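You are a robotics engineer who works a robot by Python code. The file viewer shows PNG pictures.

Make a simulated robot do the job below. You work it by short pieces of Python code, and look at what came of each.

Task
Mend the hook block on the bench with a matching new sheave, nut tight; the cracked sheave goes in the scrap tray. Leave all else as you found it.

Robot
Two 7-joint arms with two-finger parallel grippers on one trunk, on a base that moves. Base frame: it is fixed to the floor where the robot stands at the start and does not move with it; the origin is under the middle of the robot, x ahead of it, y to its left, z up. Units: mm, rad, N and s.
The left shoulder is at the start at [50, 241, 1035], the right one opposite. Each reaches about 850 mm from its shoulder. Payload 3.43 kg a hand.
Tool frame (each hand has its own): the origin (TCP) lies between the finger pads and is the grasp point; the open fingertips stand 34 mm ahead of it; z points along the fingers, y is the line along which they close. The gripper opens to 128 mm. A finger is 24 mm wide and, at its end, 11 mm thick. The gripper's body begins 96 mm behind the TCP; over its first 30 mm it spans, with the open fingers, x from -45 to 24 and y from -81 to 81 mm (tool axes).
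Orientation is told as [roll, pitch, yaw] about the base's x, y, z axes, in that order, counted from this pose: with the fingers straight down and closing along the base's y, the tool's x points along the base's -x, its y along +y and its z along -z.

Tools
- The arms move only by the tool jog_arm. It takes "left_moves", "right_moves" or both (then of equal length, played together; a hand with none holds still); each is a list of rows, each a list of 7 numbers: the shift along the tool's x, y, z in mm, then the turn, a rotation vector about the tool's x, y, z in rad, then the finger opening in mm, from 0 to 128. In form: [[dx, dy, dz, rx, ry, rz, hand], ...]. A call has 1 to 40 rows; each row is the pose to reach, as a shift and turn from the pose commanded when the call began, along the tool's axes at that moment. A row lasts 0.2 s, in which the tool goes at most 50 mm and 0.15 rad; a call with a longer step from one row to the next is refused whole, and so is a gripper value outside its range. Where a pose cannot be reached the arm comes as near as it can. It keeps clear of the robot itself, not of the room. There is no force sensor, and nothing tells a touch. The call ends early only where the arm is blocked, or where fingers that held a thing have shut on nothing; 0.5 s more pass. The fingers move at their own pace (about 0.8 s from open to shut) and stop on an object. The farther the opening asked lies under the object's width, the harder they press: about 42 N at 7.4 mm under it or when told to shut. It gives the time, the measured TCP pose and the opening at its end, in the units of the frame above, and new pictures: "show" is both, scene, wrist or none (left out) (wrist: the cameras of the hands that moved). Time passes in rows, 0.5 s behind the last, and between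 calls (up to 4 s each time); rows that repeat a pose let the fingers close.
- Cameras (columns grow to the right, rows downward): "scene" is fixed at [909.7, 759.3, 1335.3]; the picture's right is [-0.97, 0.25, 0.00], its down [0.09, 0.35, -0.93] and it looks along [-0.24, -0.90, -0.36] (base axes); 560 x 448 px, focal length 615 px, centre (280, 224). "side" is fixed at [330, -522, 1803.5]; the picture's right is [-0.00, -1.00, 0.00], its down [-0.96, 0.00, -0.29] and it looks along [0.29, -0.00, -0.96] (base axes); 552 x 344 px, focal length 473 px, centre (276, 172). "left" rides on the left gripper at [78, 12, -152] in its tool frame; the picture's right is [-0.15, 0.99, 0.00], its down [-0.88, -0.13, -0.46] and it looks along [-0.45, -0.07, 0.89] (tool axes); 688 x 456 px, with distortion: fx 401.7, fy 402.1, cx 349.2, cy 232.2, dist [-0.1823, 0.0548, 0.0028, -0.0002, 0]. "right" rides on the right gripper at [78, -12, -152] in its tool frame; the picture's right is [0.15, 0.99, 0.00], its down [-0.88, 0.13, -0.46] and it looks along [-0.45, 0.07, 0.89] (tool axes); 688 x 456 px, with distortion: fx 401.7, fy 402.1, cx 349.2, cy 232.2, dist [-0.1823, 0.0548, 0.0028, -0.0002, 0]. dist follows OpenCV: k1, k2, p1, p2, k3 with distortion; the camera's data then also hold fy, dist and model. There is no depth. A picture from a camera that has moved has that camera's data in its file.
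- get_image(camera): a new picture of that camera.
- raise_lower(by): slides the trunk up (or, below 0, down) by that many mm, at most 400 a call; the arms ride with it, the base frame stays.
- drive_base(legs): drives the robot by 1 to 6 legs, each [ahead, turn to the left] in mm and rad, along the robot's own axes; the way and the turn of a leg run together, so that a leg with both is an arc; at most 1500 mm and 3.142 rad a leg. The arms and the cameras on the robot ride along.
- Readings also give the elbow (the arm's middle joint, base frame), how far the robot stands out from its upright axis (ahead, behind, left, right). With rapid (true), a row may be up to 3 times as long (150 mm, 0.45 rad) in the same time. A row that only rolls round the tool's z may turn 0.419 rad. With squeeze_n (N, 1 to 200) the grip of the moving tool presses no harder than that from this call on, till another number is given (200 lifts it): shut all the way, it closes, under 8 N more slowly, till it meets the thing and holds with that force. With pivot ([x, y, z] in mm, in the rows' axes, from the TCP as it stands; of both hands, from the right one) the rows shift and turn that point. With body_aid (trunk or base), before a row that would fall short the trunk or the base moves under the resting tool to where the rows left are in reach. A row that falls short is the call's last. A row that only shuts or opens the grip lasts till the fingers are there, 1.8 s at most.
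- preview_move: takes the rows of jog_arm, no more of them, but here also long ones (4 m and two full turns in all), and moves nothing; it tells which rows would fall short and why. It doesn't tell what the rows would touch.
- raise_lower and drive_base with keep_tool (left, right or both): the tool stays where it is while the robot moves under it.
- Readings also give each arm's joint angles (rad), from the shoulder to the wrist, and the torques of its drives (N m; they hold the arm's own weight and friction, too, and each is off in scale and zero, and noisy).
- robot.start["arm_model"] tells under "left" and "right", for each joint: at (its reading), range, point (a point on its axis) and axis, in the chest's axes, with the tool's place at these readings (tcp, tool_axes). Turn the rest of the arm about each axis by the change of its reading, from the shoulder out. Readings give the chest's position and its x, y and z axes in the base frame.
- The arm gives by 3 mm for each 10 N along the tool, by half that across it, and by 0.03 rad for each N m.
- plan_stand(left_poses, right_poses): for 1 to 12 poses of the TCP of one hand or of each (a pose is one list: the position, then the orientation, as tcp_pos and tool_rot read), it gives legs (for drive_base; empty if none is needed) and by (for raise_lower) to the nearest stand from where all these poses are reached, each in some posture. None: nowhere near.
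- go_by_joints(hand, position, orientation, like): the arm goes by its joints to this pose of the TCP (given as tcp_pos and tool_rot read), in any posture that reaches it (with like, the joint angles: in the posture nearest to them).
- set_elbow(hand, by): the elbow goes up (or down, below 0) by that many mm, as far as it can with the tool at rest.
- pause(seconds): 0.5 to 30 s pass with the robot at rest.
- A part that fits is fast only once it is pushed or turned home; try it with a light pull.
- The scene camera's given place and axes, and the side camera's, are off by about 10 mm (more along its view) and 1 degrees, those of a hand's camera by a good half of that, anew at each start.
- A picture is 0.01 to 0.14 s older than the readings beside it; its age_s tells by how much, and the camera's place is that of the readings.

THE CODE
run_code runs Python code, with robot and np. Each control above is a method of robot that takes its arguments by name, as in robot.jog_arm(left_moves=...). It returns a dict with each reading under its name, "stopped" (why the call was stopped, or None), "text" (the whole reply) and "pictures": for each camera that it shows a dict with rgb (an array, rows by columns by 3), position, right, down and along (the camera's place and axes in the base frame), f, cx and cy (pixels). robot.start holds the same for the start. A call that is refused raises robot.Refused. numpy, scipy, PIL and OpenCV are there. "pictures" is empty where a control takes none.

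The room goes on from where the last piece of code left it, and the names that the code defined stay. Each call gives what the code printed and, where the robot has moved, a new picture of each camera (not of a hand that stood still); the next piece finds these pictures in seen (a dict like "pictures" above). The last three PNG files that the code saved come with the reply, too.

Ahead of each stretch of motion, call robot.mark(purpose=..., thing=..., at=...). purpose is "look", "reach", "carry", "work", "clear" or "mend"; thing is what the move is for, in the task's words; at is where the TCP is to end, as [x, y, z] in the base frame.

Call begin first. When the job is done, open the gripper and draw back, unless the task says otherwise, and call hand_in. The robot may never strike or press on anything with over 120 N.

Request:
begin()

```text
The code runs in /workdir/runs/start0.
time_s: 0.0
left_tcp_pos: [436.5, -56.3, 945.9]
left_tool_rot: [0.0, 0.0, 0.002]
left_finger_gap: 128.0
left_joint angles: [1.855, 0.016, -1.464, 1.304, -1.321, 1.747, -1.813]
left_joint torques: [17.6, 2.7, 6.55, 0.47, 0.18, 0.01, 0.06]
left_elbow: [347.3, 224.5, 1125.8]
right_tcp_pos: [257.9, -358.0, 1018.7]
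right_tool_rot: [-0.001, 0.0, -0.001]
right_finger_gap: 127.8
right_joint angles: [0.332, 1.967, 0.305, 2.155, -0.869, 1.85, -2.459]
right_joint torques: [3.38, 8.37, 4.06, -3.61, -0.04, 0.06, 0.03]
right_elbow: [28.0, -528.7, 1157.9]
trunk travel left (down, up): [-206.0, 195.0]
robot x, y, heading: [-0.5, -3.6, 0.004]
stands out: [482.0, 280.0, 294.0, 598.0]
chest position: [1.3, 0.3, 1036.0]
chest axes: [[1.0, 0.0, 0.0], [0.0, 1.0, 0.0], [0.0, 0.0, 1.0]]
at 0 s; pictures: scene, right, left, side
```

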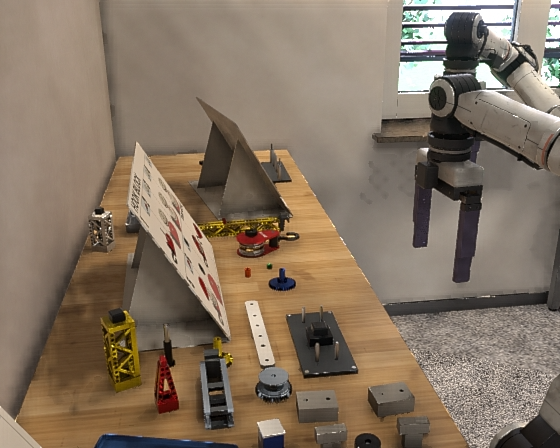

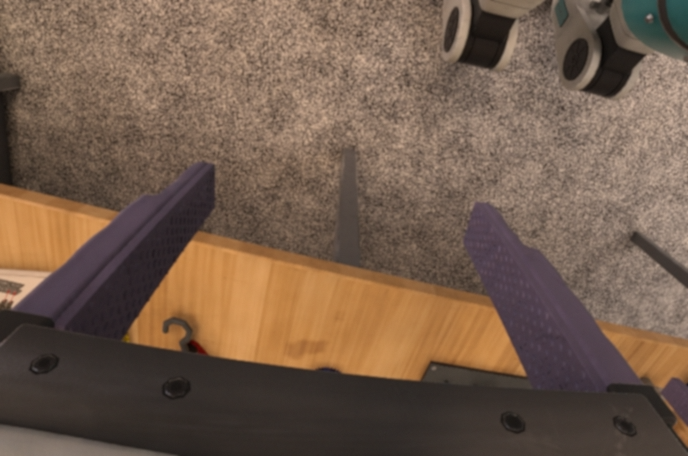

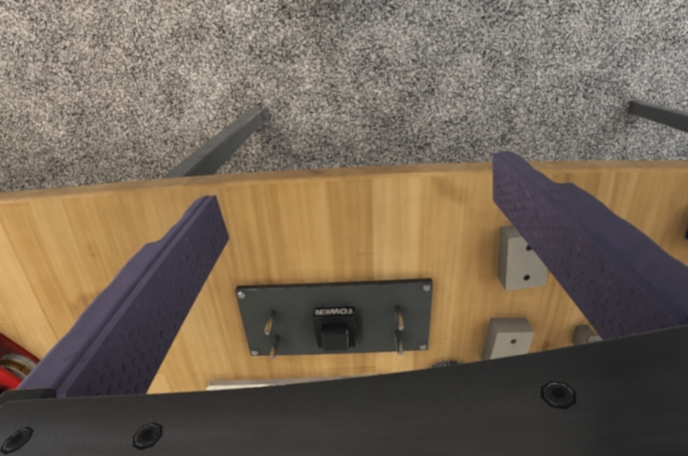

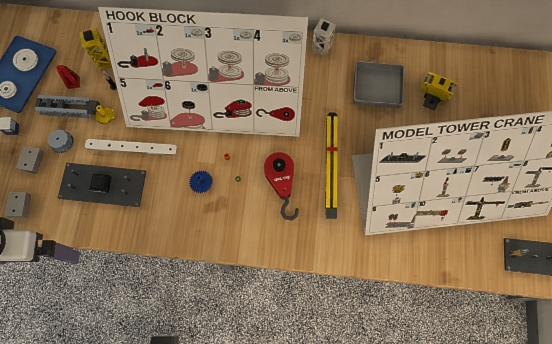

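```python
from PIL import Image
import cv2
print(robot.start.keys())
print(robot.start['arm_model'])
P=robot.start['pictures']
for k,v in P.items():
    print(k,{a:b for a,b in v.items() if a!='rgb'})
def crop(p,box,s,name):
    im=Image.fromarray(p['rgb'] if isinstance(p,dict) else p).crop(box)
    im=im.resize((int(im.width*s),int(im.height*s)),Image.LANCZOS); im.save(name)
crop(P['side'],(90,0,320,145),5,'a.png')
crop(P['side'],(0,0,200,240),4,'b.png')
crop(P['side'],(220,40,440,240),5,'c.png')
```

```text
dict_keys(['stopped', 'text', 'time_s', 'left_tcp_pos', 'left_tool_rot', 'left_finger_gap', 'left_joint angles', 'left_joint torques', 'left_elbow', 'right_tcp_pos', 'right_tool_rot', 'right_finger_gap', 'right_joint angles', 'right_joint torques', 'right_elbow', 'trunk travel left (down, up)', 'robot x, y, heading', 'stands out', 'chest position', 'chest axes', 'pictures', 'arm_model'])
{'left': {'at': [1.85528, 0.01501, -1.46503, 1.30446, -1.32156, 1.74707, -1.81322], 'range': [[-1.15192, 2.96706], [-0.40143, 2.56563], [-2.56563, 2.56563], [0.03491, 2.51327], [-2.86234, 2.86234], [-2.00713, 2.00713], [-3.00197, 3.00197]], 'point': [[50.0, 176.7, 0.0], [50.0, 241.1, 0.0], [139.3, 242.5, 26.1], [347.2, 225.9, 89.1], [388.6, 139.7, 110.8], [437.1, -55.2, 146.7], [437.1, -55.2, 91.7]], 'axis': [[0.0, -1.0, 0.0], [-0.2807, 0.0, 0.9598], [-0.9597, -0.0149, -0.2807], [0.2806, -0.1055, -0.954], [-0.2378, 0.9553, -0.1756], [0.9704, 0.2415, 0.0002], [-0.0003, 0.0003, 1.0]], 'slides': [False, False, False, False, False, False, False], 'tcp': [437.2, -55.2, -89.3], 'tool_axes': [[-1.0, -0.0015, -0.0003], [-0.0015, 1.0, -0.0003], [0.0003, -0.0003, -1.0]]}, 'right': {'at': [0.33231, 1.96699, 0.30543, 2.15583, -0.86882, 1.85092, -2.45952], 'range': [[-1.15192, 2.96706], [-0.40143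, 2.56563], [-2.56563, 2.56563], [0.03491, 2.51327], [-2.86234, 2.86234], [-2.00713, 2.00713], [-3.00197, 3.00197]], 'point': [[50.0, -176.8, 0.0], [50.0, -241.2, 0.0], [38.3, -326.9, 33.9], [27.2, -524.8, 124.6], [105.6, -480.7, 163.5], [257.8, -357.1, 219.9], [257.8, -357.1, 164.9]], 'axis': [[0.0, -1.0, 0.0], [-0.9453, 0.0, -0.3262], [-0.1259, -0.9225, 0.3648], [-0.5713, 0.3681, 0.7336], [0.7457, 0.6062, 0.2765], [-0.6307, 0.776, -0.0002], [0.0002, -0.0001, -1.0]], 'slides': [False, False, False, False, False, False, False], 'tcp': [257.8, -357.1, -16.1], 'tool_axes': [[-1.0, -0.0005, -0.0002], [-0.0005, 1.0, -0.0001], [0.0002, -0.0001, -1.0]]}}
scene {'position': array([ 909.7,  759.3, 1335.3]), 'right': array([-0.9674,  0.2532,  0.    ]), 'down': array([ 0.091 ,  0.3477, -0.9332]), 'along': array([-0.2363, -0.9027, -0.3594]), 'f': 615.4, 'cx': 280.0, 'cy': 224.0, 'age_s': 0.091}
right {'position': array([ 180.9, -368. , 1168.6]), 'right': array([-1.481e-01,  9.890e-01,  5.000e-04]), 'down': array([0.8798, 0.1315, 0.4568]), 'along': array([ 0.4517,  0.0681, -0.8896]), 'f': 401.7, 'cx': 349.2, 'cy': 232.2, 'fy': 402.1, 'dist': array([-0.1823,  0.0548,  0.0028, -0.0002,  0.    ]), 'model': 'radial', 'age_s': 0.044}
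left {'position': array([ 358.6,  -43.4, 1096.7]), 'right': array([1.459e-01, 9.893e-01, 9.000e-04]), 'down': array([ 0.8798, -0.1302,  0.4572]), 'along': array([ 0.4523, -0.066 , -0.8894]), 'f': 401.7, 'cx': 349.2, 'cy': 232.2, 'fy': 402.1, 'dist': array([-0.1823,  0.0548,  0.0028, -0.0002,  0.    ]), 'model': 'radial', 'age_s': 0.037}
side {'position': array([ 330. , -522. , 1803.5]), 'right': array([-6.e-04, -1.e+00,  0.e+00]), 'down': array([-9.558e-01,  6.000e-04, -2.941e-01]), 'along': array([ 2.941e-01, -2.000e-04, -9.558e-01]), 'f': 472.6, 'cx': 276.0, 'cy': 172.0, 'age_s': 0.06}
at 0 s; pictures: a.png, b.png, c.png
```

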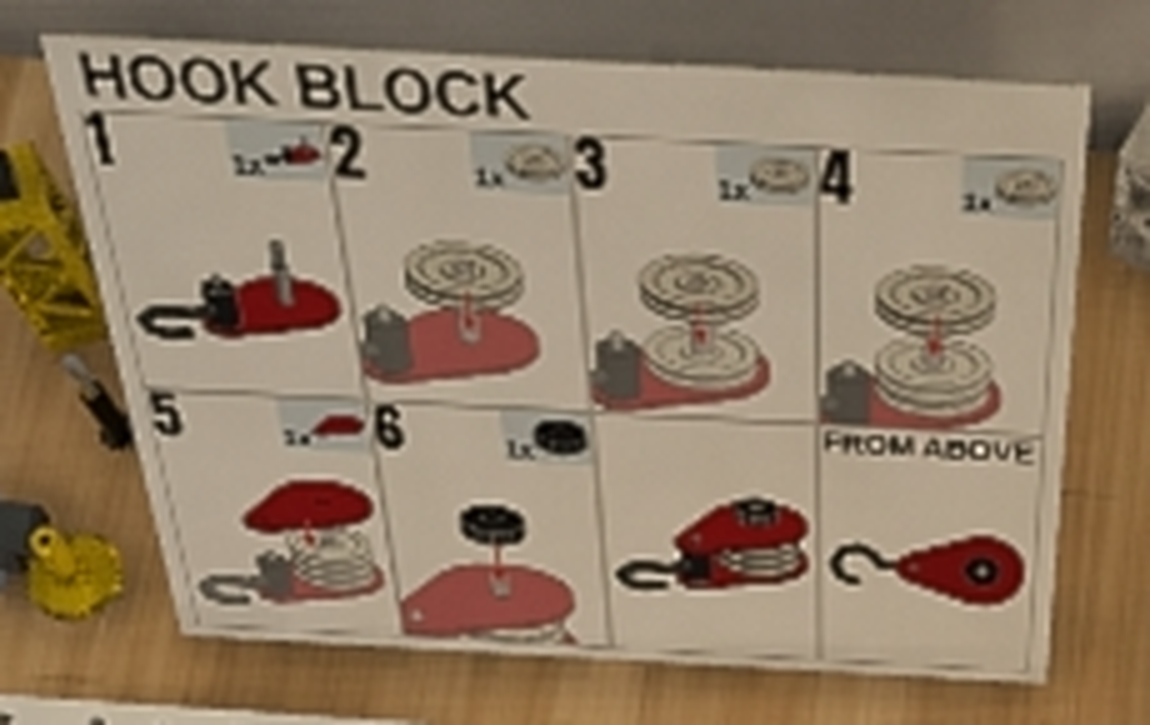

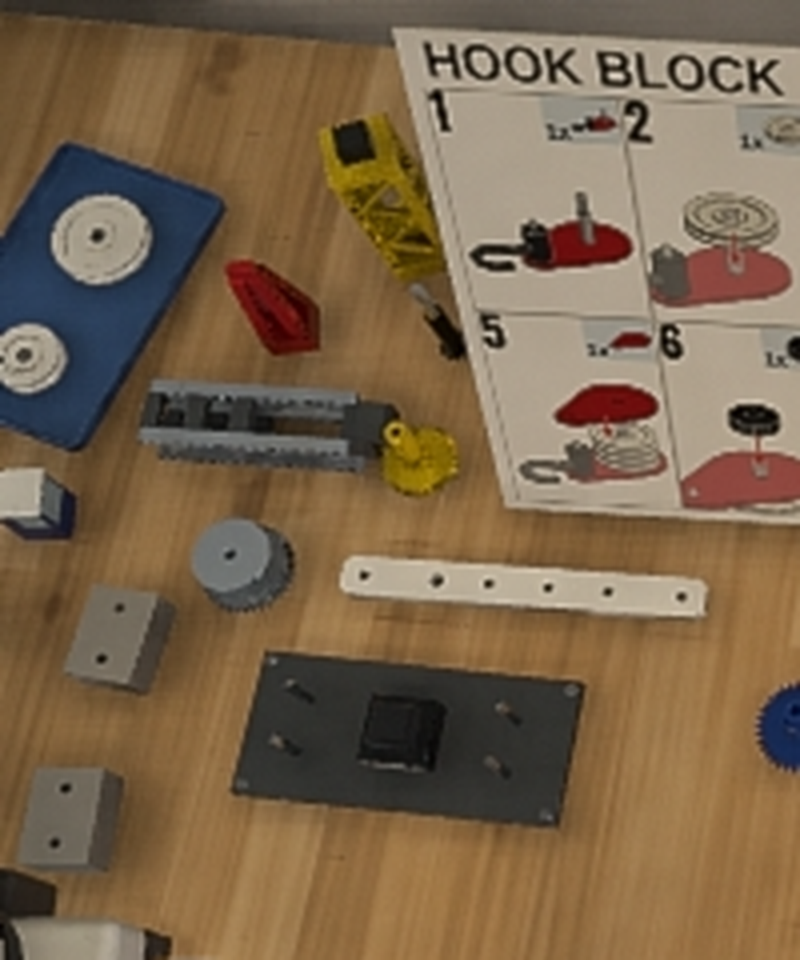

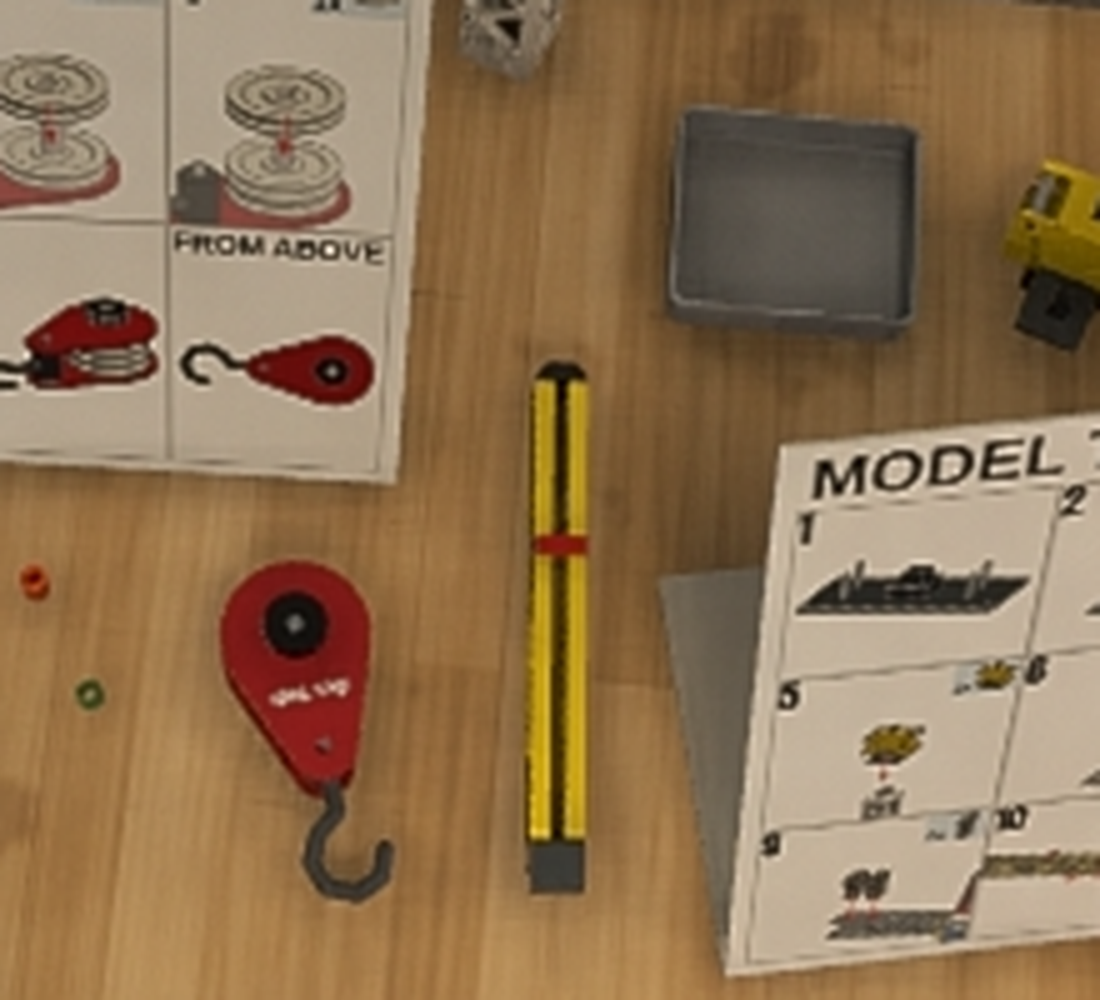

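```python
crop(P['scene'],(190,190,330,300),8,'a.png')
crop(P['scene'],(60,290,460,448),3,'b.png')
crop(P['side'],(250,140,320,230),12,'c.png')
def ray(p,u,v):
    if 'dist' in p:
        K=np.array([[p['f'],0,p['cx']],[0,p['fy'],p['cy']],[0,0,1.]])
        xy=cv2.undistortPointsIter(np.array([[[u,v]]],float),K,np.array(p['dist']),None,None,(cv2.TERM_CRITERIA_COUNT|cv2.TERM_CRITERIA_EPS,100,1e-9))[0,0]
    else: xy=[(u-p['cx'])/p['f'],(v-p['cy'])/p['f']]
    d=xy[0]*p['right']+xy[1]*p['down']+p['along']
    return np.array(p['position'],float),d/np.linalg.norm(d)
def onz(p,u,v,z):
    o,d=ray(p,u,v); return o+d*(z-o[2])/d[2]
def tri(*obs):
    A=np.zeros((3,3));b=np.zeros(3);R=[]
    for p,u,v in obs:
        o,d=ray(p,u,v);M=np.eye(3)-np.outer(d,d);A+=M;b+=M@o;R.append((o,M))
    x=np.linalg.solve(A,b)
    return x.round(1),[round(np.linalg.norm(M@(x-o)),1) for o,M in R]
def proj(p,X):
    X=np.atleast_2d(np.array(X,float))-p['position']
    c=np.stack([X@p['right'],X@p['down'],X@p['along']],1)
    if 'dist' in p:
        K=np.array([[p['f'],0,p['cx']],[0,p['fy'],p['cy']],[0,0,1.]])
        return cv2.projectPoints(c,np.zeros(3),np.zeros(3),K,np.array(p['dist']))[0][:,0]
    return np.stack([c[:,0]/c[:,2]*p['f']+p['cx'],c[:,1]/c[:,2]*p['f']+p['cy']],1)
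S=P['side'];C=P['scene']
print('green',tri((S,238,179),(C,269,266)))
print('orange',tri((S,227,156.5),(C,247.5,272)))
print('nut',tri((S,279,164.5),(C,252,232)))
print('plate corner',tri((S,139,206),(C,287,316)), tri((S,139,206),(C,333,311)),tri((S,146,171),(C,287,316)))
print('plate corner',tri((S,58.5,198),(C,357,369),(P['left'],432,280)))
print('plate corner',tri((S,139.5,206),(C,333,311),(P['left'],236,287)))
```

```text
green (array([ 627.5, -433.7,  766. ]), [np.float64(5.2), np.float64(5.2)])
orange (array([ 680.6, -407.6,  770.1]), [np.float64(4.9), np.float64(4.9)])
nut (array([ 645.7, -526.8,  812.7]), [np.float64(6.4), np.float64(6.4)])
plate corner (array([ 605.6, -219.1,  749.1]), [np.float64(33.4), np.float64(33.4)]) (array([ 561.3, -210.8,  765.1]), [np.float64(8.9), np.float64(8.9)]) (array([ 646.6, -220.1,  761.6]), [np.float64(6.8), np.float64(6.8)])
plate corner (array([586.7, -11.3, 766.4]), [np.float64(18.1), np.float64(6.0), np.float64(17.1)])
plate corner (array([ 566.3, -201.9,  765.1]), [np.float64(13.4), np.float64(11.1), np.float64(12.4)])
at 0 s; pictures: a.png, b.png, c.png
```

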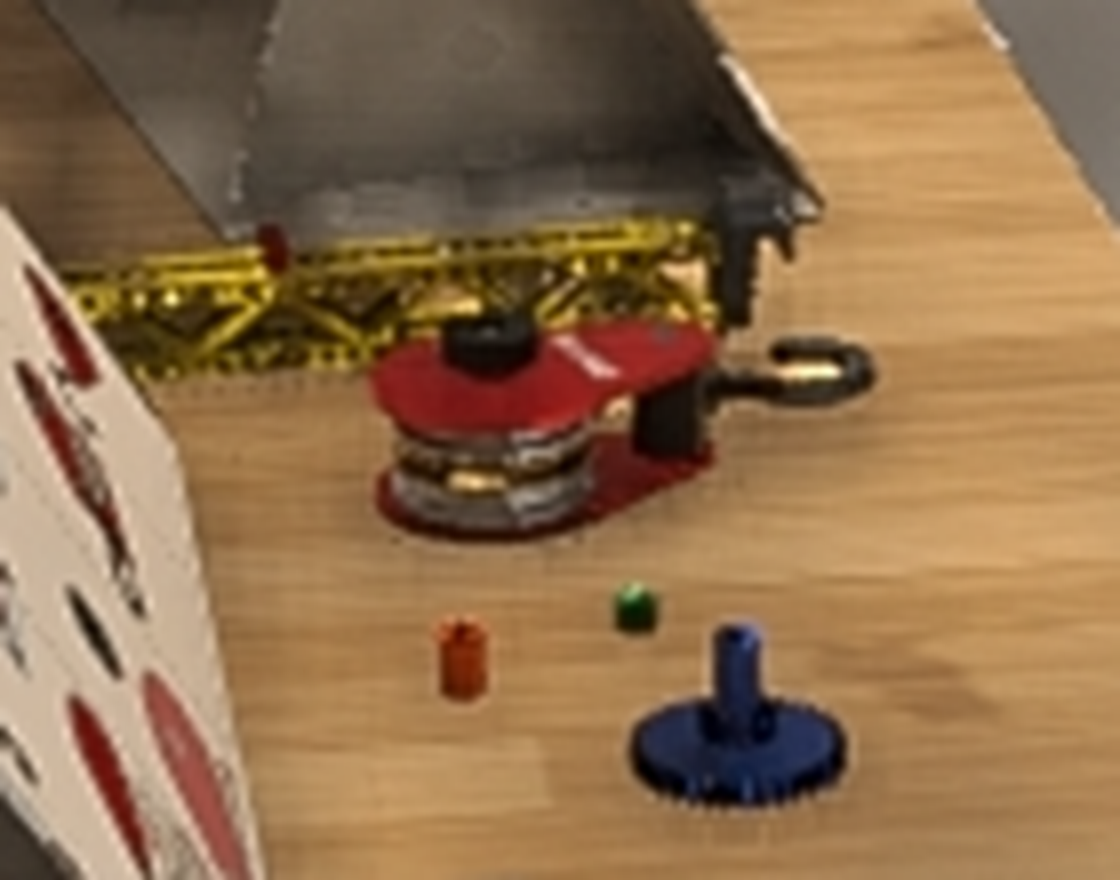

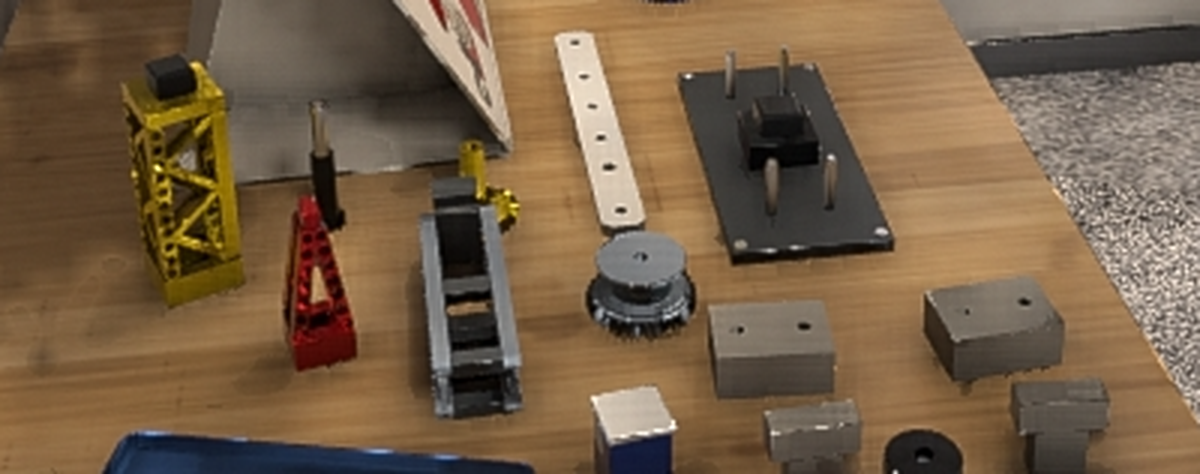

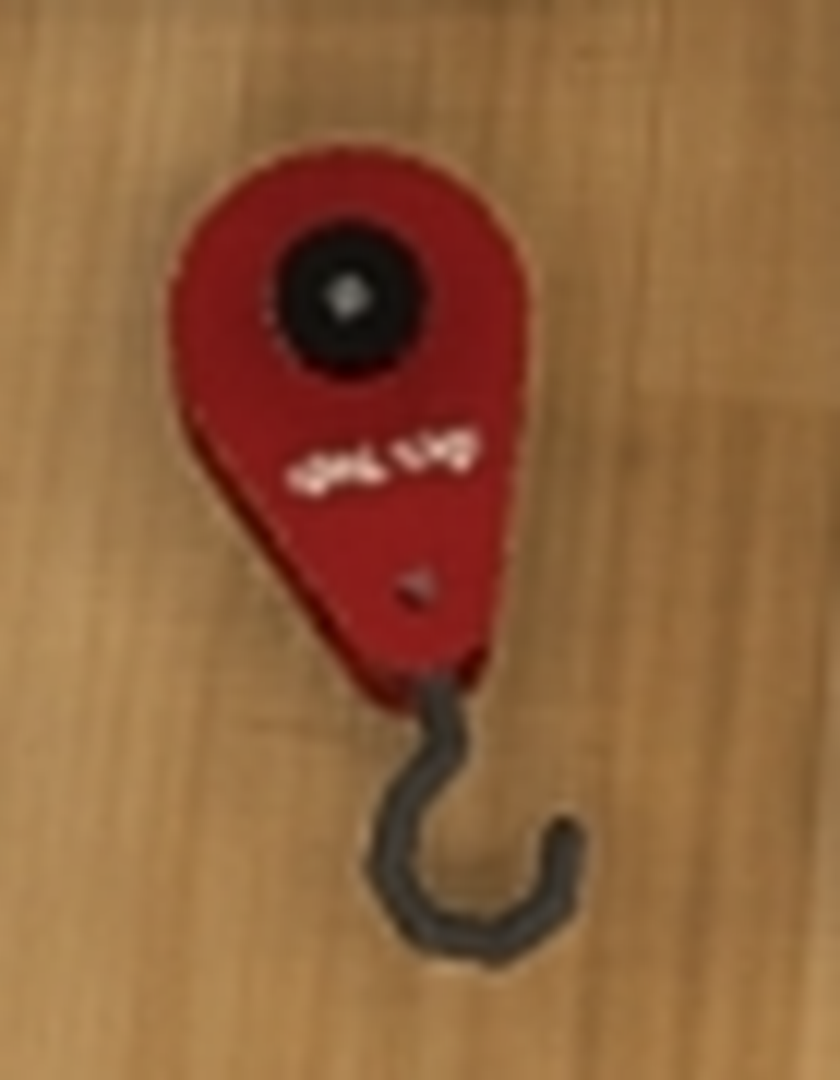

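```python
from PIL import ImageDraw
def ortho(p,z,xr,yr,s,name=None,grid=50):
    xs=np.arange(xr[1],xr[0],-1/s);ys=np.arange(yr[1],yr[0],-1/s)
    X,Y=np.meshgrid(xs,ys,indexing='ij')
    D=np.stack([X,Y,np.full_like(X,z)],-1)-p['position']
    a=D@p['right']/(D@p['along']);b=D@p['down']/(D@p['along'])
    if 'dist' in p:
        k1,k2,p1,p2,k3=p['dist'];r2=a*a+b*b;f=1+k1*r2+k2*r2*r2
        a,b=a*f+2*p1*a*b+p2*(r2+2*a*a),b*f+p1*(r2+2*b*b)+2*p2*a*b
    u=a*p['f']+p['cx'];v=b*p.get('fy',p['f'])+p['cy']
    im=Image.fromarray(cv2.remap(p['rgb'],u.astype('f4'),v.astype('f4'),cv2.INTER_CUBIC))
    d=ImageDraw.Draw(im,'RGBA')
    if grid:
        for x in np.arange(np.ceil(xr[0]/grid)*grid,xr[1],grid):
            r=(xr[1]-x)*s;d.line([(0,r),(im.width,r)],fill=(0,255,255,70));d.text((2,r),str(int(x)),fill=(0,255,255,255))
        for y in np.arange(np.ceil(yr[0]/grid)*grid,yr[1],grid):
            c=(yr[1]-y)*s;d.line([(c,0),(c,im.height)],fill=(0,255,255,70));d.text((c+2,2),str(int(y)),fill=(0,255,255,255))
    if name: im.save(name)
    return im
ortho(S,760,(300,1150),(-1150,250),1.1,'a.png',100)
for n,(u,v,z) in dict(big=(25,59.5,775),small=(6,89,775),scrap=(378,83,780),pin2=(284.5,189,805),hookend=(290,219,785)).items(): print(n,onz(S,u,v,z))
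```

```text
big [936.03153463  94.27224173 775.        ]
small [855.88690386 127.53442603 775.        ]
scrap [ 868.75696659 -767.68626837  780.        ]
pin2 [ 598.34018032 -540.76777141  805.        ]
hookend [ 535.78696182 -552.7744519   785.        ]
at 0 s; pictures: a.png
```

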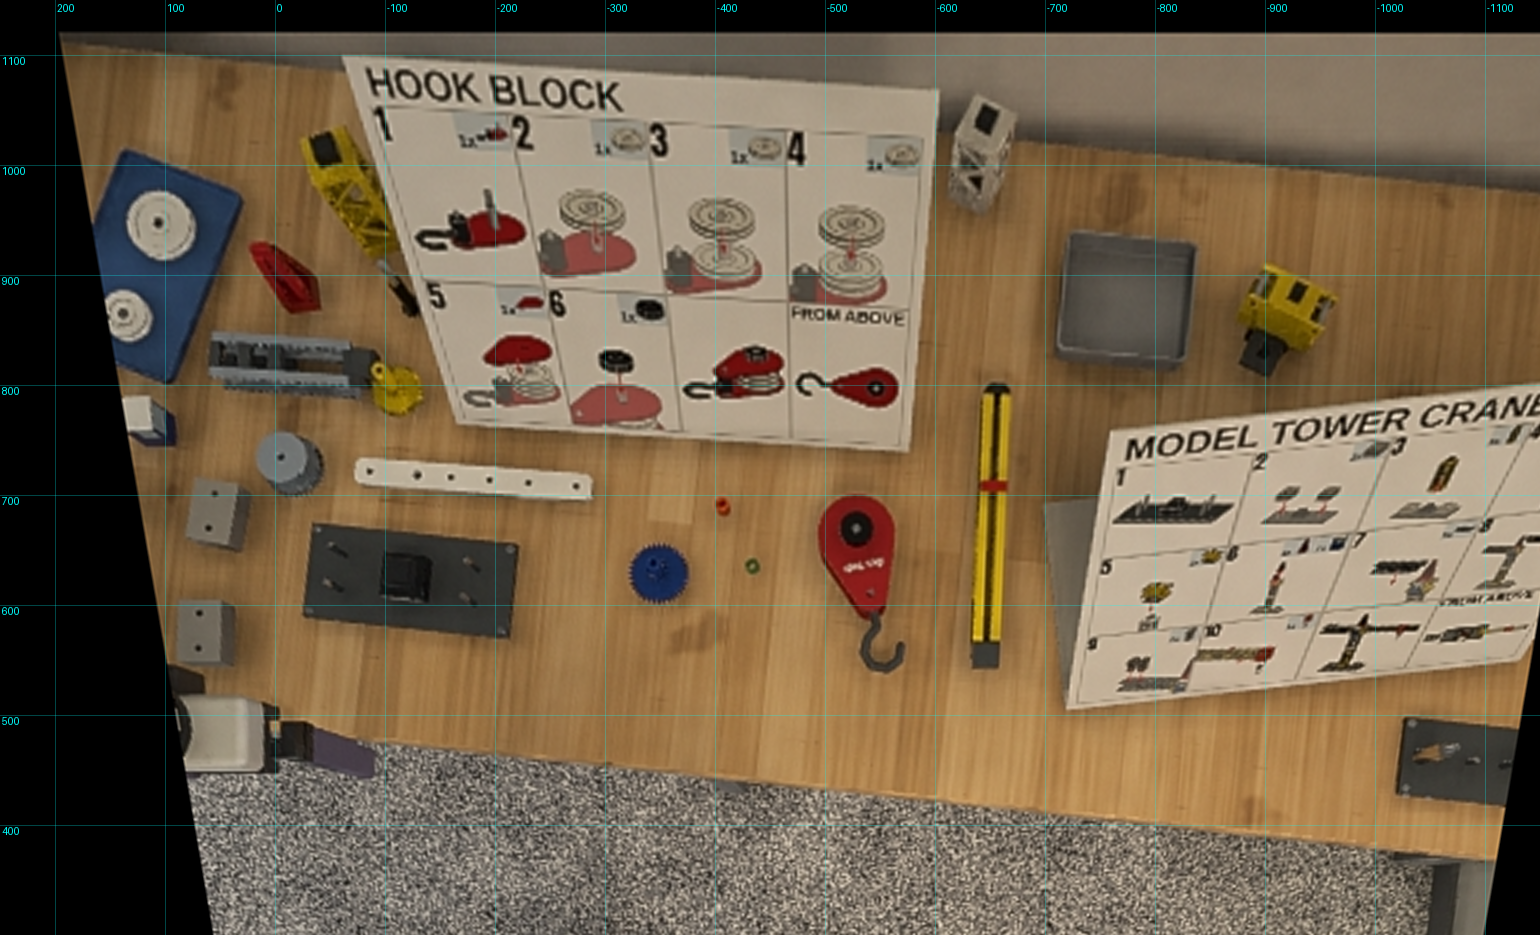

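```python
R0=P['right'];L0=P['left']
for uv in [(480,65),(600,92),(455,62)]: print('wheel',onz(R0,*uv,30),onz(R0,*uv,100))
print('side thing',onz(S,165,338,50))
print('board1 TL',tri((S,99,7),(C,135,143)),tri((S,308,17),(C,135,143)),tri((S,99,7),(C,128,203)))
print('board1 BL',tri((S,126,127),(C,230,339)))
print('board2 TL',tri((S,376,129),(C,240,135)),'BL',tri((S,365,235),(C,292,215)))
print('leg',onz(R0,349,148,0),onz(L0,265,108,0),onz(L0,630,105,0),onz(R0,633,236,0))
for uv in [(0,185),(200,232),(340,265),(490,297),(688,340)]: print('edgeR',onz(R0,*uv,760))
for uv in [(0,192),(200,175),(340,168),(490,162),(688,160)]: print('edgeL',onz(L0,*uv,760))
crop(C,(380,0,560,448),2.5,'a.png')
crop(R0,(400,0,688,150),4,'b.png')
print(robot.plan_stand(left_poses=[[936,94,800,0,0,0]]))
print(robot.plan_stand(right_poses=[[870,-768,850,0,0,0]]))
print(robot.plan_stand(left_poses=[[936,94,800,0,0,0]],right_poses=[[646,-527,830,0,0,0]]))
```

```text
wheel [194.53717319  -1.8592169   30.        ] [193.69877329 -24.36918951 100.        ]
wheel [190.28293634 379.24119273  30.        ] [189.70608271 333.30154448 100.        ]
wheel [200.20579456 -72.8512369   30.        ] [199.01889344 -90.99669045 100.        ]
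side thing [ 261.31990988 -133.11870525   50.        ]
board1 TL (array([ 874.1, -210.2, 1096.6]), [np.float64(19.3), np.float64(19.3)]) (array([ 883. , -584. , 1020.4]), [np.float64(0.5), np.float64(0.5)]) (array([ 908.2, -178.4, 1020.2]), [np.float64(1.3), np.float64(1.3)])
board1 BL (array([ 760.4, -165.3,  761.4]), [np.float64(2.3), np.float64(2.3)])
board2 TL (array([ 642.4, -698.9, 1004.6]), [np.float64(14.5), np.float64(14.5)]) BL (array([ 496.9, -714.9,  772.8]), [np.float64(5.9), np.float64(5.9)])
leg [ 495.75909323 -320.83587368    0.        ] [ 508.09189621 -295.35226979    0.        ] [622.16673727 744.10987795   0.        ] [635.19274185 737.42058452   0.        ]
edgeR [ 385.82729667 -769.59335146  760.        ]
edgeR [ 413.74924122 -509.74014849  760.        ]
edgeR [ 433.49426775 -341.075026    760.        ]
edgeR [ 453.77293095 -144.16479742  760.        ]
edgeR [494.66550463 212.20581882 760.        ]
edgeL [ 431.01275629 -413.20306748  760.        ]
edgeL [ 452.5483898  -193.11614222  760.        ]
edgeL [466.16512656 -67.13149265 760.        ]
edgeL [478.62600953  65.69251389 760.        ]
edgeL [498.72988546 270.59990057 760.        ]
{'stopped': None, 'text': 'legs: [[300.0, 0.0], [0.0, -0.524]]\nby: 0.0', 'legs': [[300.0, 0.0], [0.0, -0.524]], 'by': 0.0, 'pictures': {}}
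{'stopped': None, 'text': 'legs: [[0.0, -1.166], [571.2, 0.0], [0.0, 1.689]]\nby: 0.0', 'legs': [[0.0, -1.166], [571.2, 0.0], [0.0, 1.689]], 'by': 0.0, 'pictures': {}}
{'stopped': None, 'text': 'legs: [[300.0, 0.0], [0.0, -0.524]]\nby: 0.0', 'legs': [[300.0, 0.0], [0.0, -0.524]], 'by': 0.0, 'pictures': {}}
at 0 s; pictures: scene, side, a.png, b.png
```

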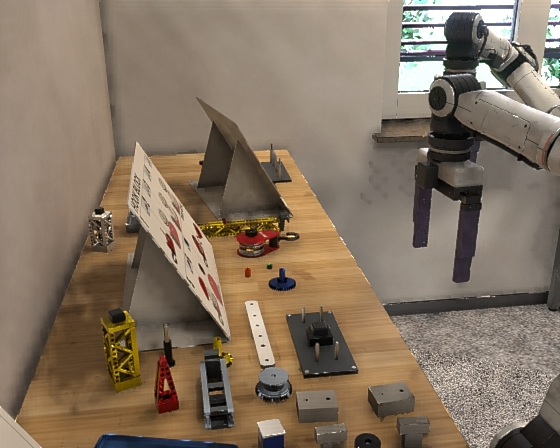

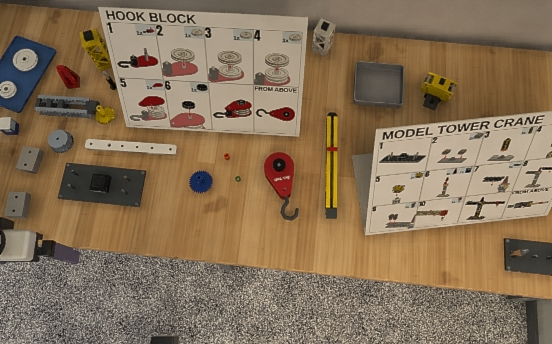

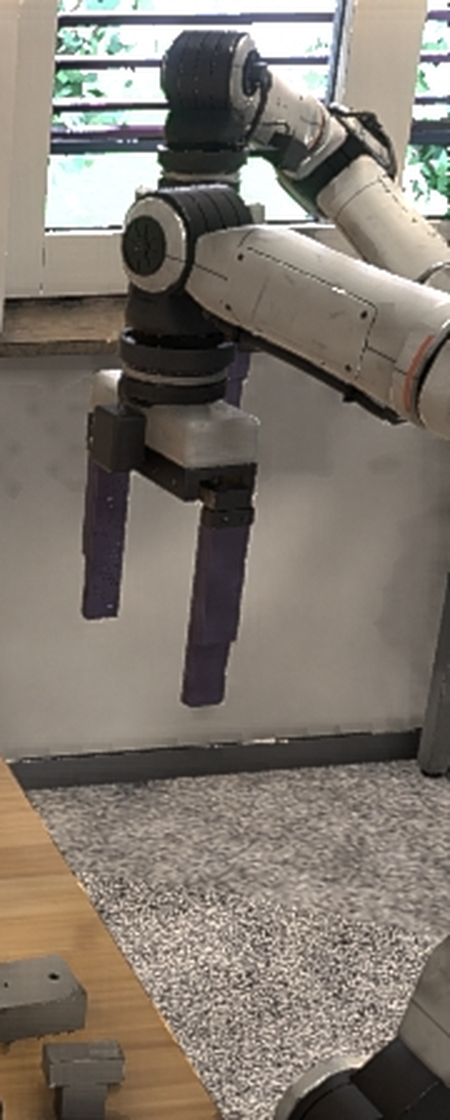

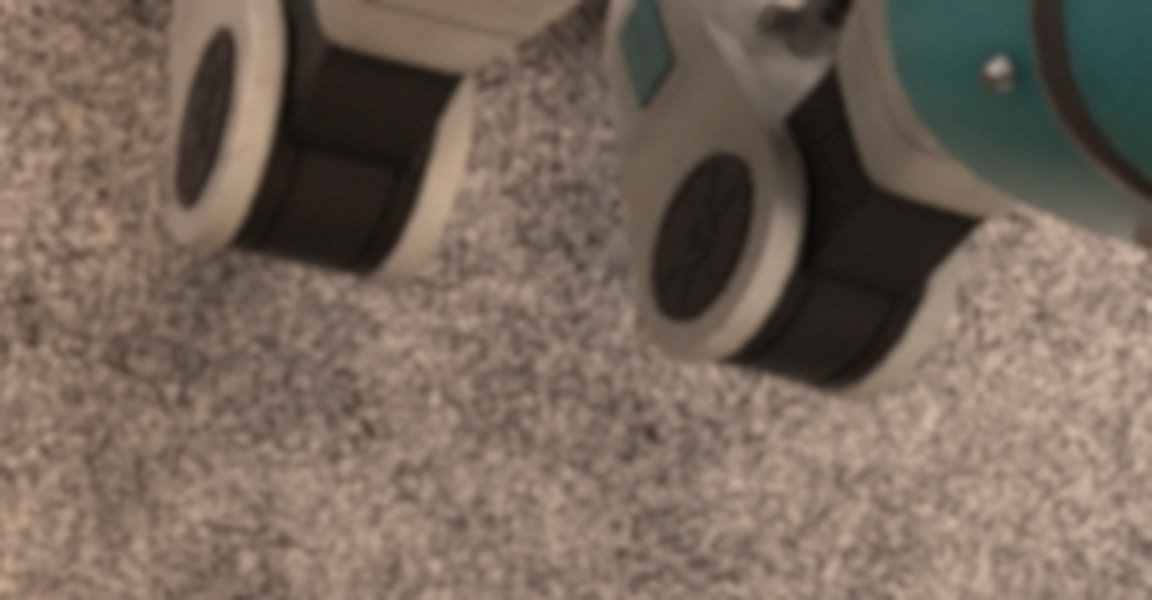

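```python
np.set_printoptions(precision=1,suppress=True)
print(onz(R0,430,0,30),onz(R0,430,30,30))
for uv in [(442,50),(478,67),(517,45),(558,70),(597,94),(645,65)]: print(uv,onz(R0,*uv,410))
print(tri((C,497,445),(R0,450,60)),tri((C,497,445),(R0,572,88)))
crop(C,(440,340,560,448),8,'a.png')
crop(C,(170,80,330,240),6,'b.png')
crop(R0,(380,0,688,130),4,'c.png')
```

```text
[  55.4 -173.5   30. ] [ 130.5 -158.1   30. ]
(442, 50) [ 177.4 -199.6  410. ]
(478, 67) [ 194.2 -126.9  410. ]
(517, 45) [140.7 -64.2 410. ]
(558, 70) [166.9  28.6 410. ]
(597, 94) [192.3 124.9 410. ]
(645, 65) [116.3 206.2 410. ]
(array([ 184.2, -173.1,  398.9]), [np.float64(9.6), np.float64(9.6)]) (array([230.7, -28.3, 531.4]), [np.float64(46.1), np.float64(46.1)])
at 0 s; pictures: a.png, b.png, c.png
```

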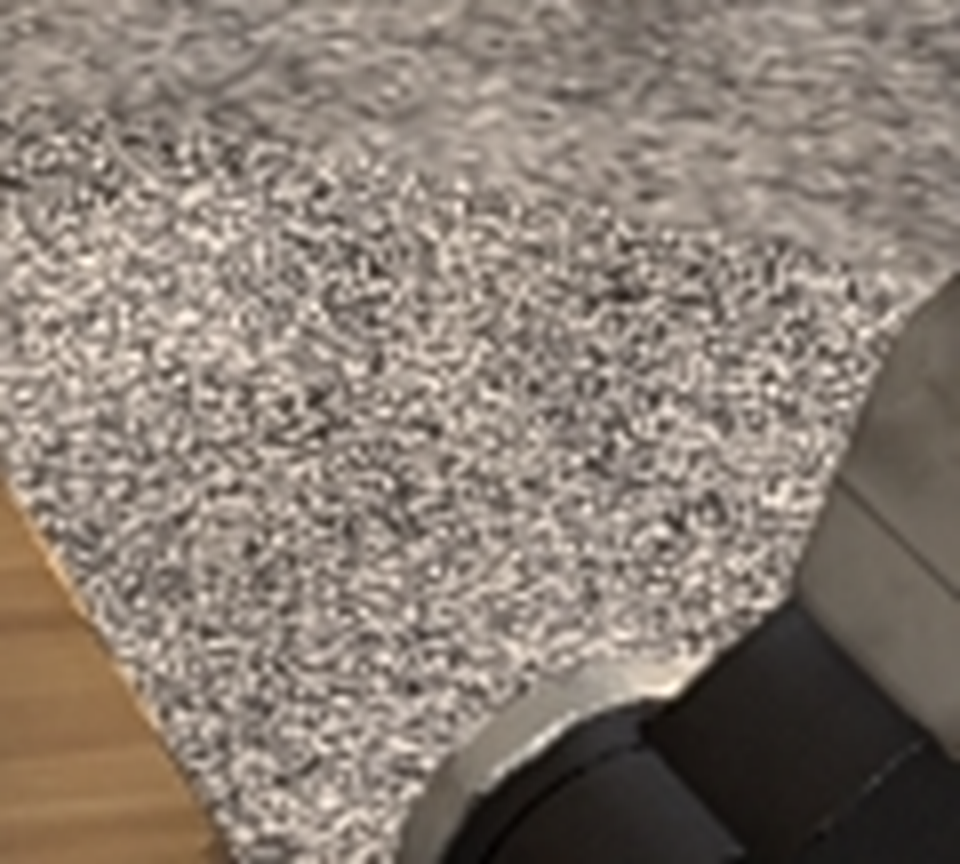

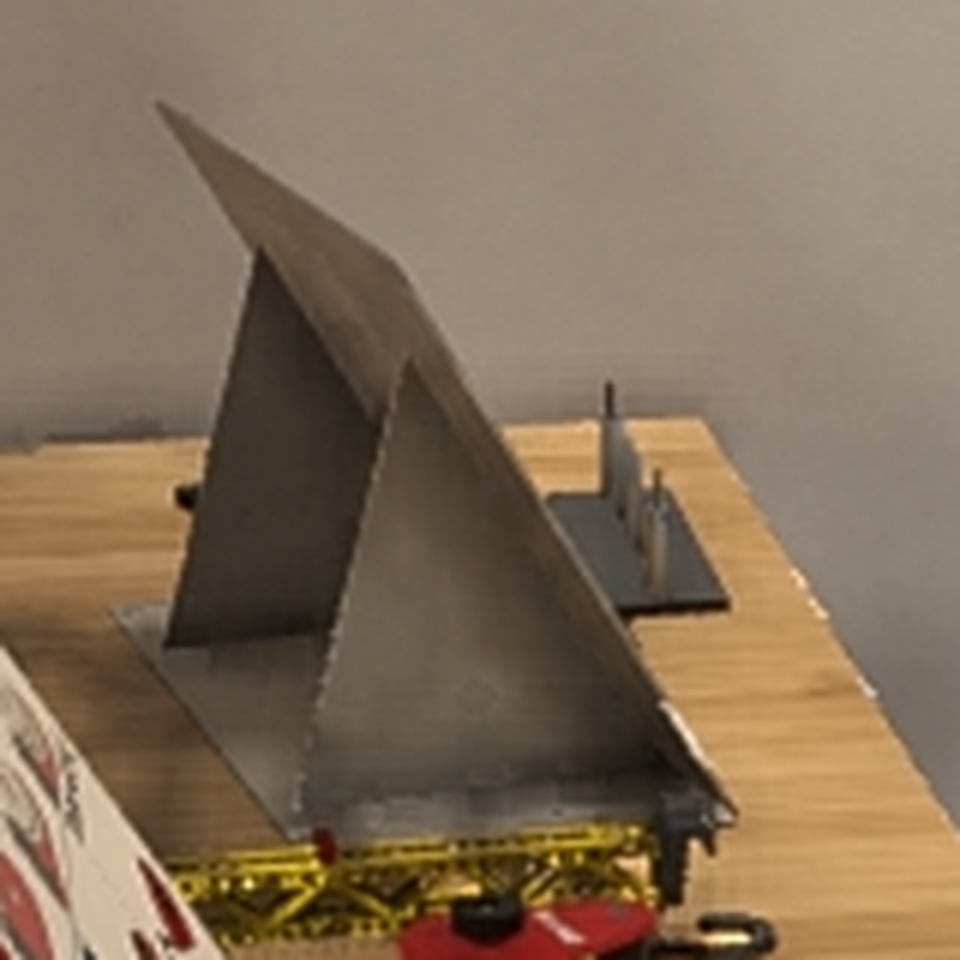

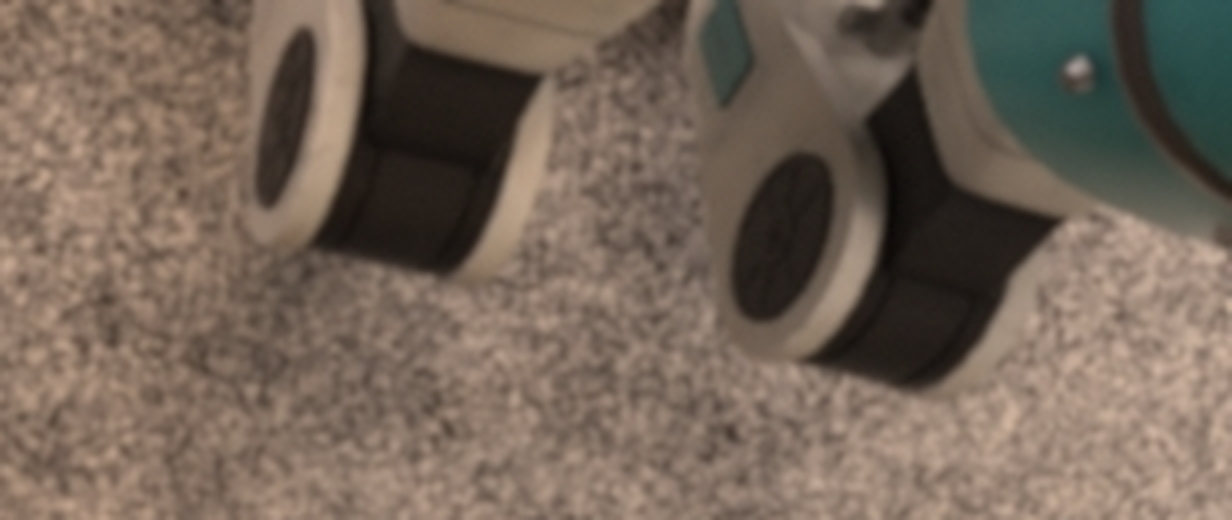

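```python
from scipy.spatial.transform import Rotation as Ro, Slerp
from scipy.optimize import least_squares
D0=np.diag([-1.,1,-1])
def Rm(r,p,y): return Ro.from_euler('xyz',[r,p,y]).as_matrix()@D0
def rpy(R): return Ro.from_matrix(R@D0).as_euler('xyz')
def runlegs(s,legs,n=1):
    x,y,h=s;out=[]
    for a,t in legs:
        for i in range(n):
            aa,tt=a/n,t/n
            c=aa*(np.sinc(tt/2/np.pi));x+=c*np.cos(h+tt/2);y+=c*np.sin(h+tt/2);h+=tt;out.append((x,y,h))
    return np.array(out)
sol=least_squares(lambda v:(runlegs((0,0,0),[(60,v[0]),(v[1],v[2])])[-1]-[190,-270,-0.7])*[1,1,300],[-1.2,280,.5]).x
print(sol.round(3).tolist())
legs=[[60,float(sol[0])],[float(sol[1]),float(sol[2])]]
for x,y,h in runlegs((0,0,0),legs,4):
    Rz=np.array([[np.cos(h),-np.sin(h)],[np.sin(h),np.cos(h)]]);o=np.array([x,y])
    print(o,round(h,2),'knee',o+Rz@[194,180],'Lhand',o+Rz@[436,-56],'Relbow',o+Rz@[28,-590])
print(tri((S,376,129),(C,236.5,124)))
AM=robot.start['arm_model']
def fk(h,q):
    m=AM[h];R=np.eye(3);t=np.zeros(3);pts=[]
    for i in range(7):
        p=np.array(m['point'][i]);a=np.array(m['axis'][i]);pts.append(R@p+t)
        Ri=Ro.from_rotvec(a/np.linalg.norm(a)*(q[i]-m['at'][i])).as_matrix()
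        t=R@(p-Ri@p)+t;R=R@Ri
    return R@np.array(m['tcp'])+t,R@np.array(m['tool_axes']).T,np.array(pts)
q=np.array(AM['left']['at'])
for e in [0.04,0.15,0.3,0.5,0.7,2.5]:
    q[3]=e;pts=fk('left',q)[2];print(e,np.linalg.norm(pts[5]-pts[1]))
```

```text
[-1.331, 281.958, 0.631]
[14.7 -2.5] -0.33 knee [256.9 104.3] Lhand [ 408.5 -197.8] Relbow [-151.5 -569.3]
[27.8 -9.6] -0.67 knee [291.6  12.2] Lhand [ 336.2 -322.9] Relbow [-314.4 -491. ]
[ 37.9 -20.7] -1.0 knee [294.3 -86.2] Lhand [ 227.1 -417.4] Relbow [-442.8 -363.9]
[ 43.8 -34.4] -1.33 knee [ 264.7 -180. ] Lhand [  93.  -471.2] Relbow [-522.7 -201.8]
[  65.9 -101.2] -1.17 knee [ 306.9 -210.4] Lhand [ 183.1 -524.9] Relbow [-467.3 -355.5]
[  98.2 -163.8] -1.02 knee [ 353.4 -233.8] Lhand [ 280.5 -563.8] Relbow [-388.4 -498.7]
[ 139.9 -220.5] -0.86 knee [ 402.9 -249.5] Lhand [ 382.7 -586.9] Relbow [-288.  -627.7]
[ 190. -270.] -0.7 knee [ 454.3 -257.3] Lhand [ 487.4 -593.7] Relbow [-168.7 -739.3]
(array([ 642.3, -696.9, 1028.2]), [np.float64(5.3), np.float64(5.3)])
0.04 610.7059920532138
0.15 611.3065982340266
0.3 609.1475915936231
0.5 600.9476830446647
0.7 586.7450111590152
2.5 230.43776343743608
at 0 s; pictures: none, as the robot has not moved
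```

```python
robot.mark(purpose="reach",thing="hook block",at=[487,-594,946])
r=robot.drive_base(legs=[[60,-1.331],[282,0.631]])
print(r['text'])
```

```text
time_s: 5.7
left_tcp_pos: [485.4, -596.6, 946.9]
left_tool_rot: [0.0, 0.001, -0.705]
left_finger_gap: 128.0
left_joint angles: [1.855, 0.014, -1.464, 1.302, -1.321, 1.747, -1.815]
left_joint torques: [17.58, 2.95, 6.68, 0.81, 0.17, 0.0, 0.04]
left_elbow: [601.4, -321.6, 1125.6]
right_tcp_pos: [153.5, -710.4, 1018.6]
right_tool_rot: [0.0, 0.001, -0.706]
right_finger_gap: 127.8
right_joint angles: [0.332, 1.965, 0.305, 2.155, -0.871, 1.852, -2.459]
right_joint torques: [3.42, 8.22, 4.06, -3.64, -0.01, 0.01, 0.03]
right_elbow: [-130.6, -685.8, 1160.9]
trunk travel left (down, up): [-206.0, 195.0]
robot x, y, heading: [188.5, -271.6, -0.709]
stands out: [483.0, 280.0, 294.0, 598.0]
chest position: [189.0, -271.5, 1035.9]
chest axes: [[0.7608, -0.6489, -0.0002], [0.6489, 0.7608, -0.0002], [0.0003, 0.0, 1.0]]
at 6 s; pictures: scene, right, left, side
```

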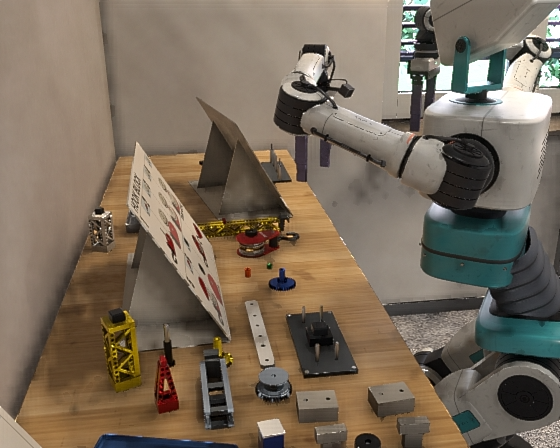

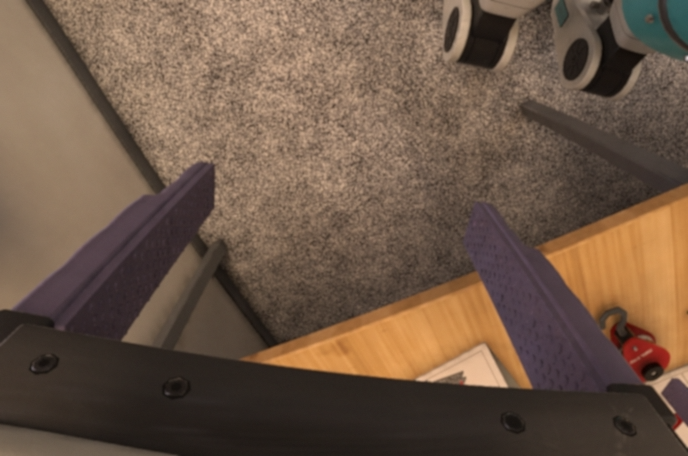

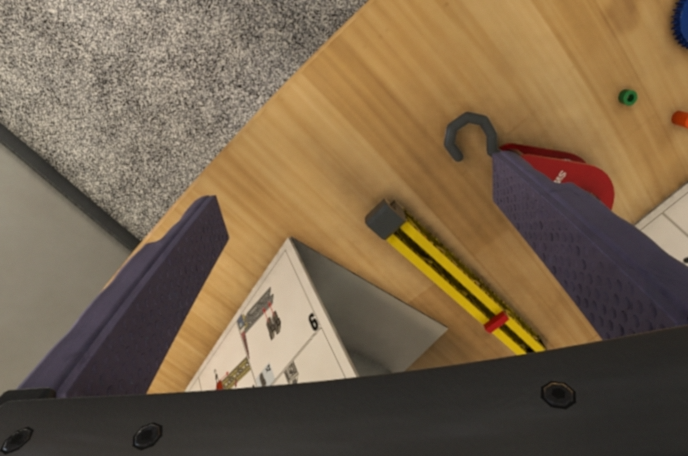

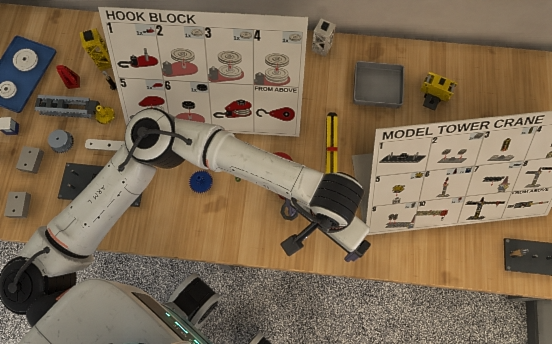

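```python
V={0:P,1:dict(seen)}
RD={0:robot.start,1:r}
L1=seen['left'];R1=seen['right']
print('cam body',tri((seen['side'],292,246),(seen['scene'],346,89)), L1['position'])
crop(L1,(420,70,688,240),5,'a.png')
crop(R1,(580,290,688,400),8,'b.png')
crop(R0,(140,300,230,370),10,'c.png')
print('green',tri((L1,628,97),(C,269,266)),tri((L1,628,97),(S,238,179)))
print('hook tip',tri((L1,459,157),(R0,166,329),(R1,603,328)),tri((L1,459,157),(R0,166,329),(R1,603,328),(S,297,209),(C,287.5,233.5)))
print('board2 BL',tri((L1,289,237),(R1,485,343)))
print('leg',onz(R1,523,107,0))
```

```text
cam body (array([ 422.8, -543. , 1124.8]), [np.float64(5.4), np.float64(5.4)]) [ 433.7 -537.1 1097. ]
green (array([ 630.3, -410.1,  776.7]), [np.float64(2.4), np.float64(2.4)]) (array([ 610. , -434.4,  823.4]), [np.float64(8.0), np.float64(8.0)])
hook tip (array([ 561.3, -553.6,  778.1]), [np.float64(5.8), np.float64(4.9), np.float64(3.7)]) (array([ 554.2, -556.5,  785.9]), [np.float64(10.2), np.float64(5.3), np.float64(2.0), np.float64(12.4), np.float64(7.2)])
board2 BL (array([ 507. , -709.6,  761.6]), [np.float64(0.8), np.float64(0.8)])
leg [ 512.4 -326.6    0. ]
at 6 s; pictures: a.png, b.png, c.png
```

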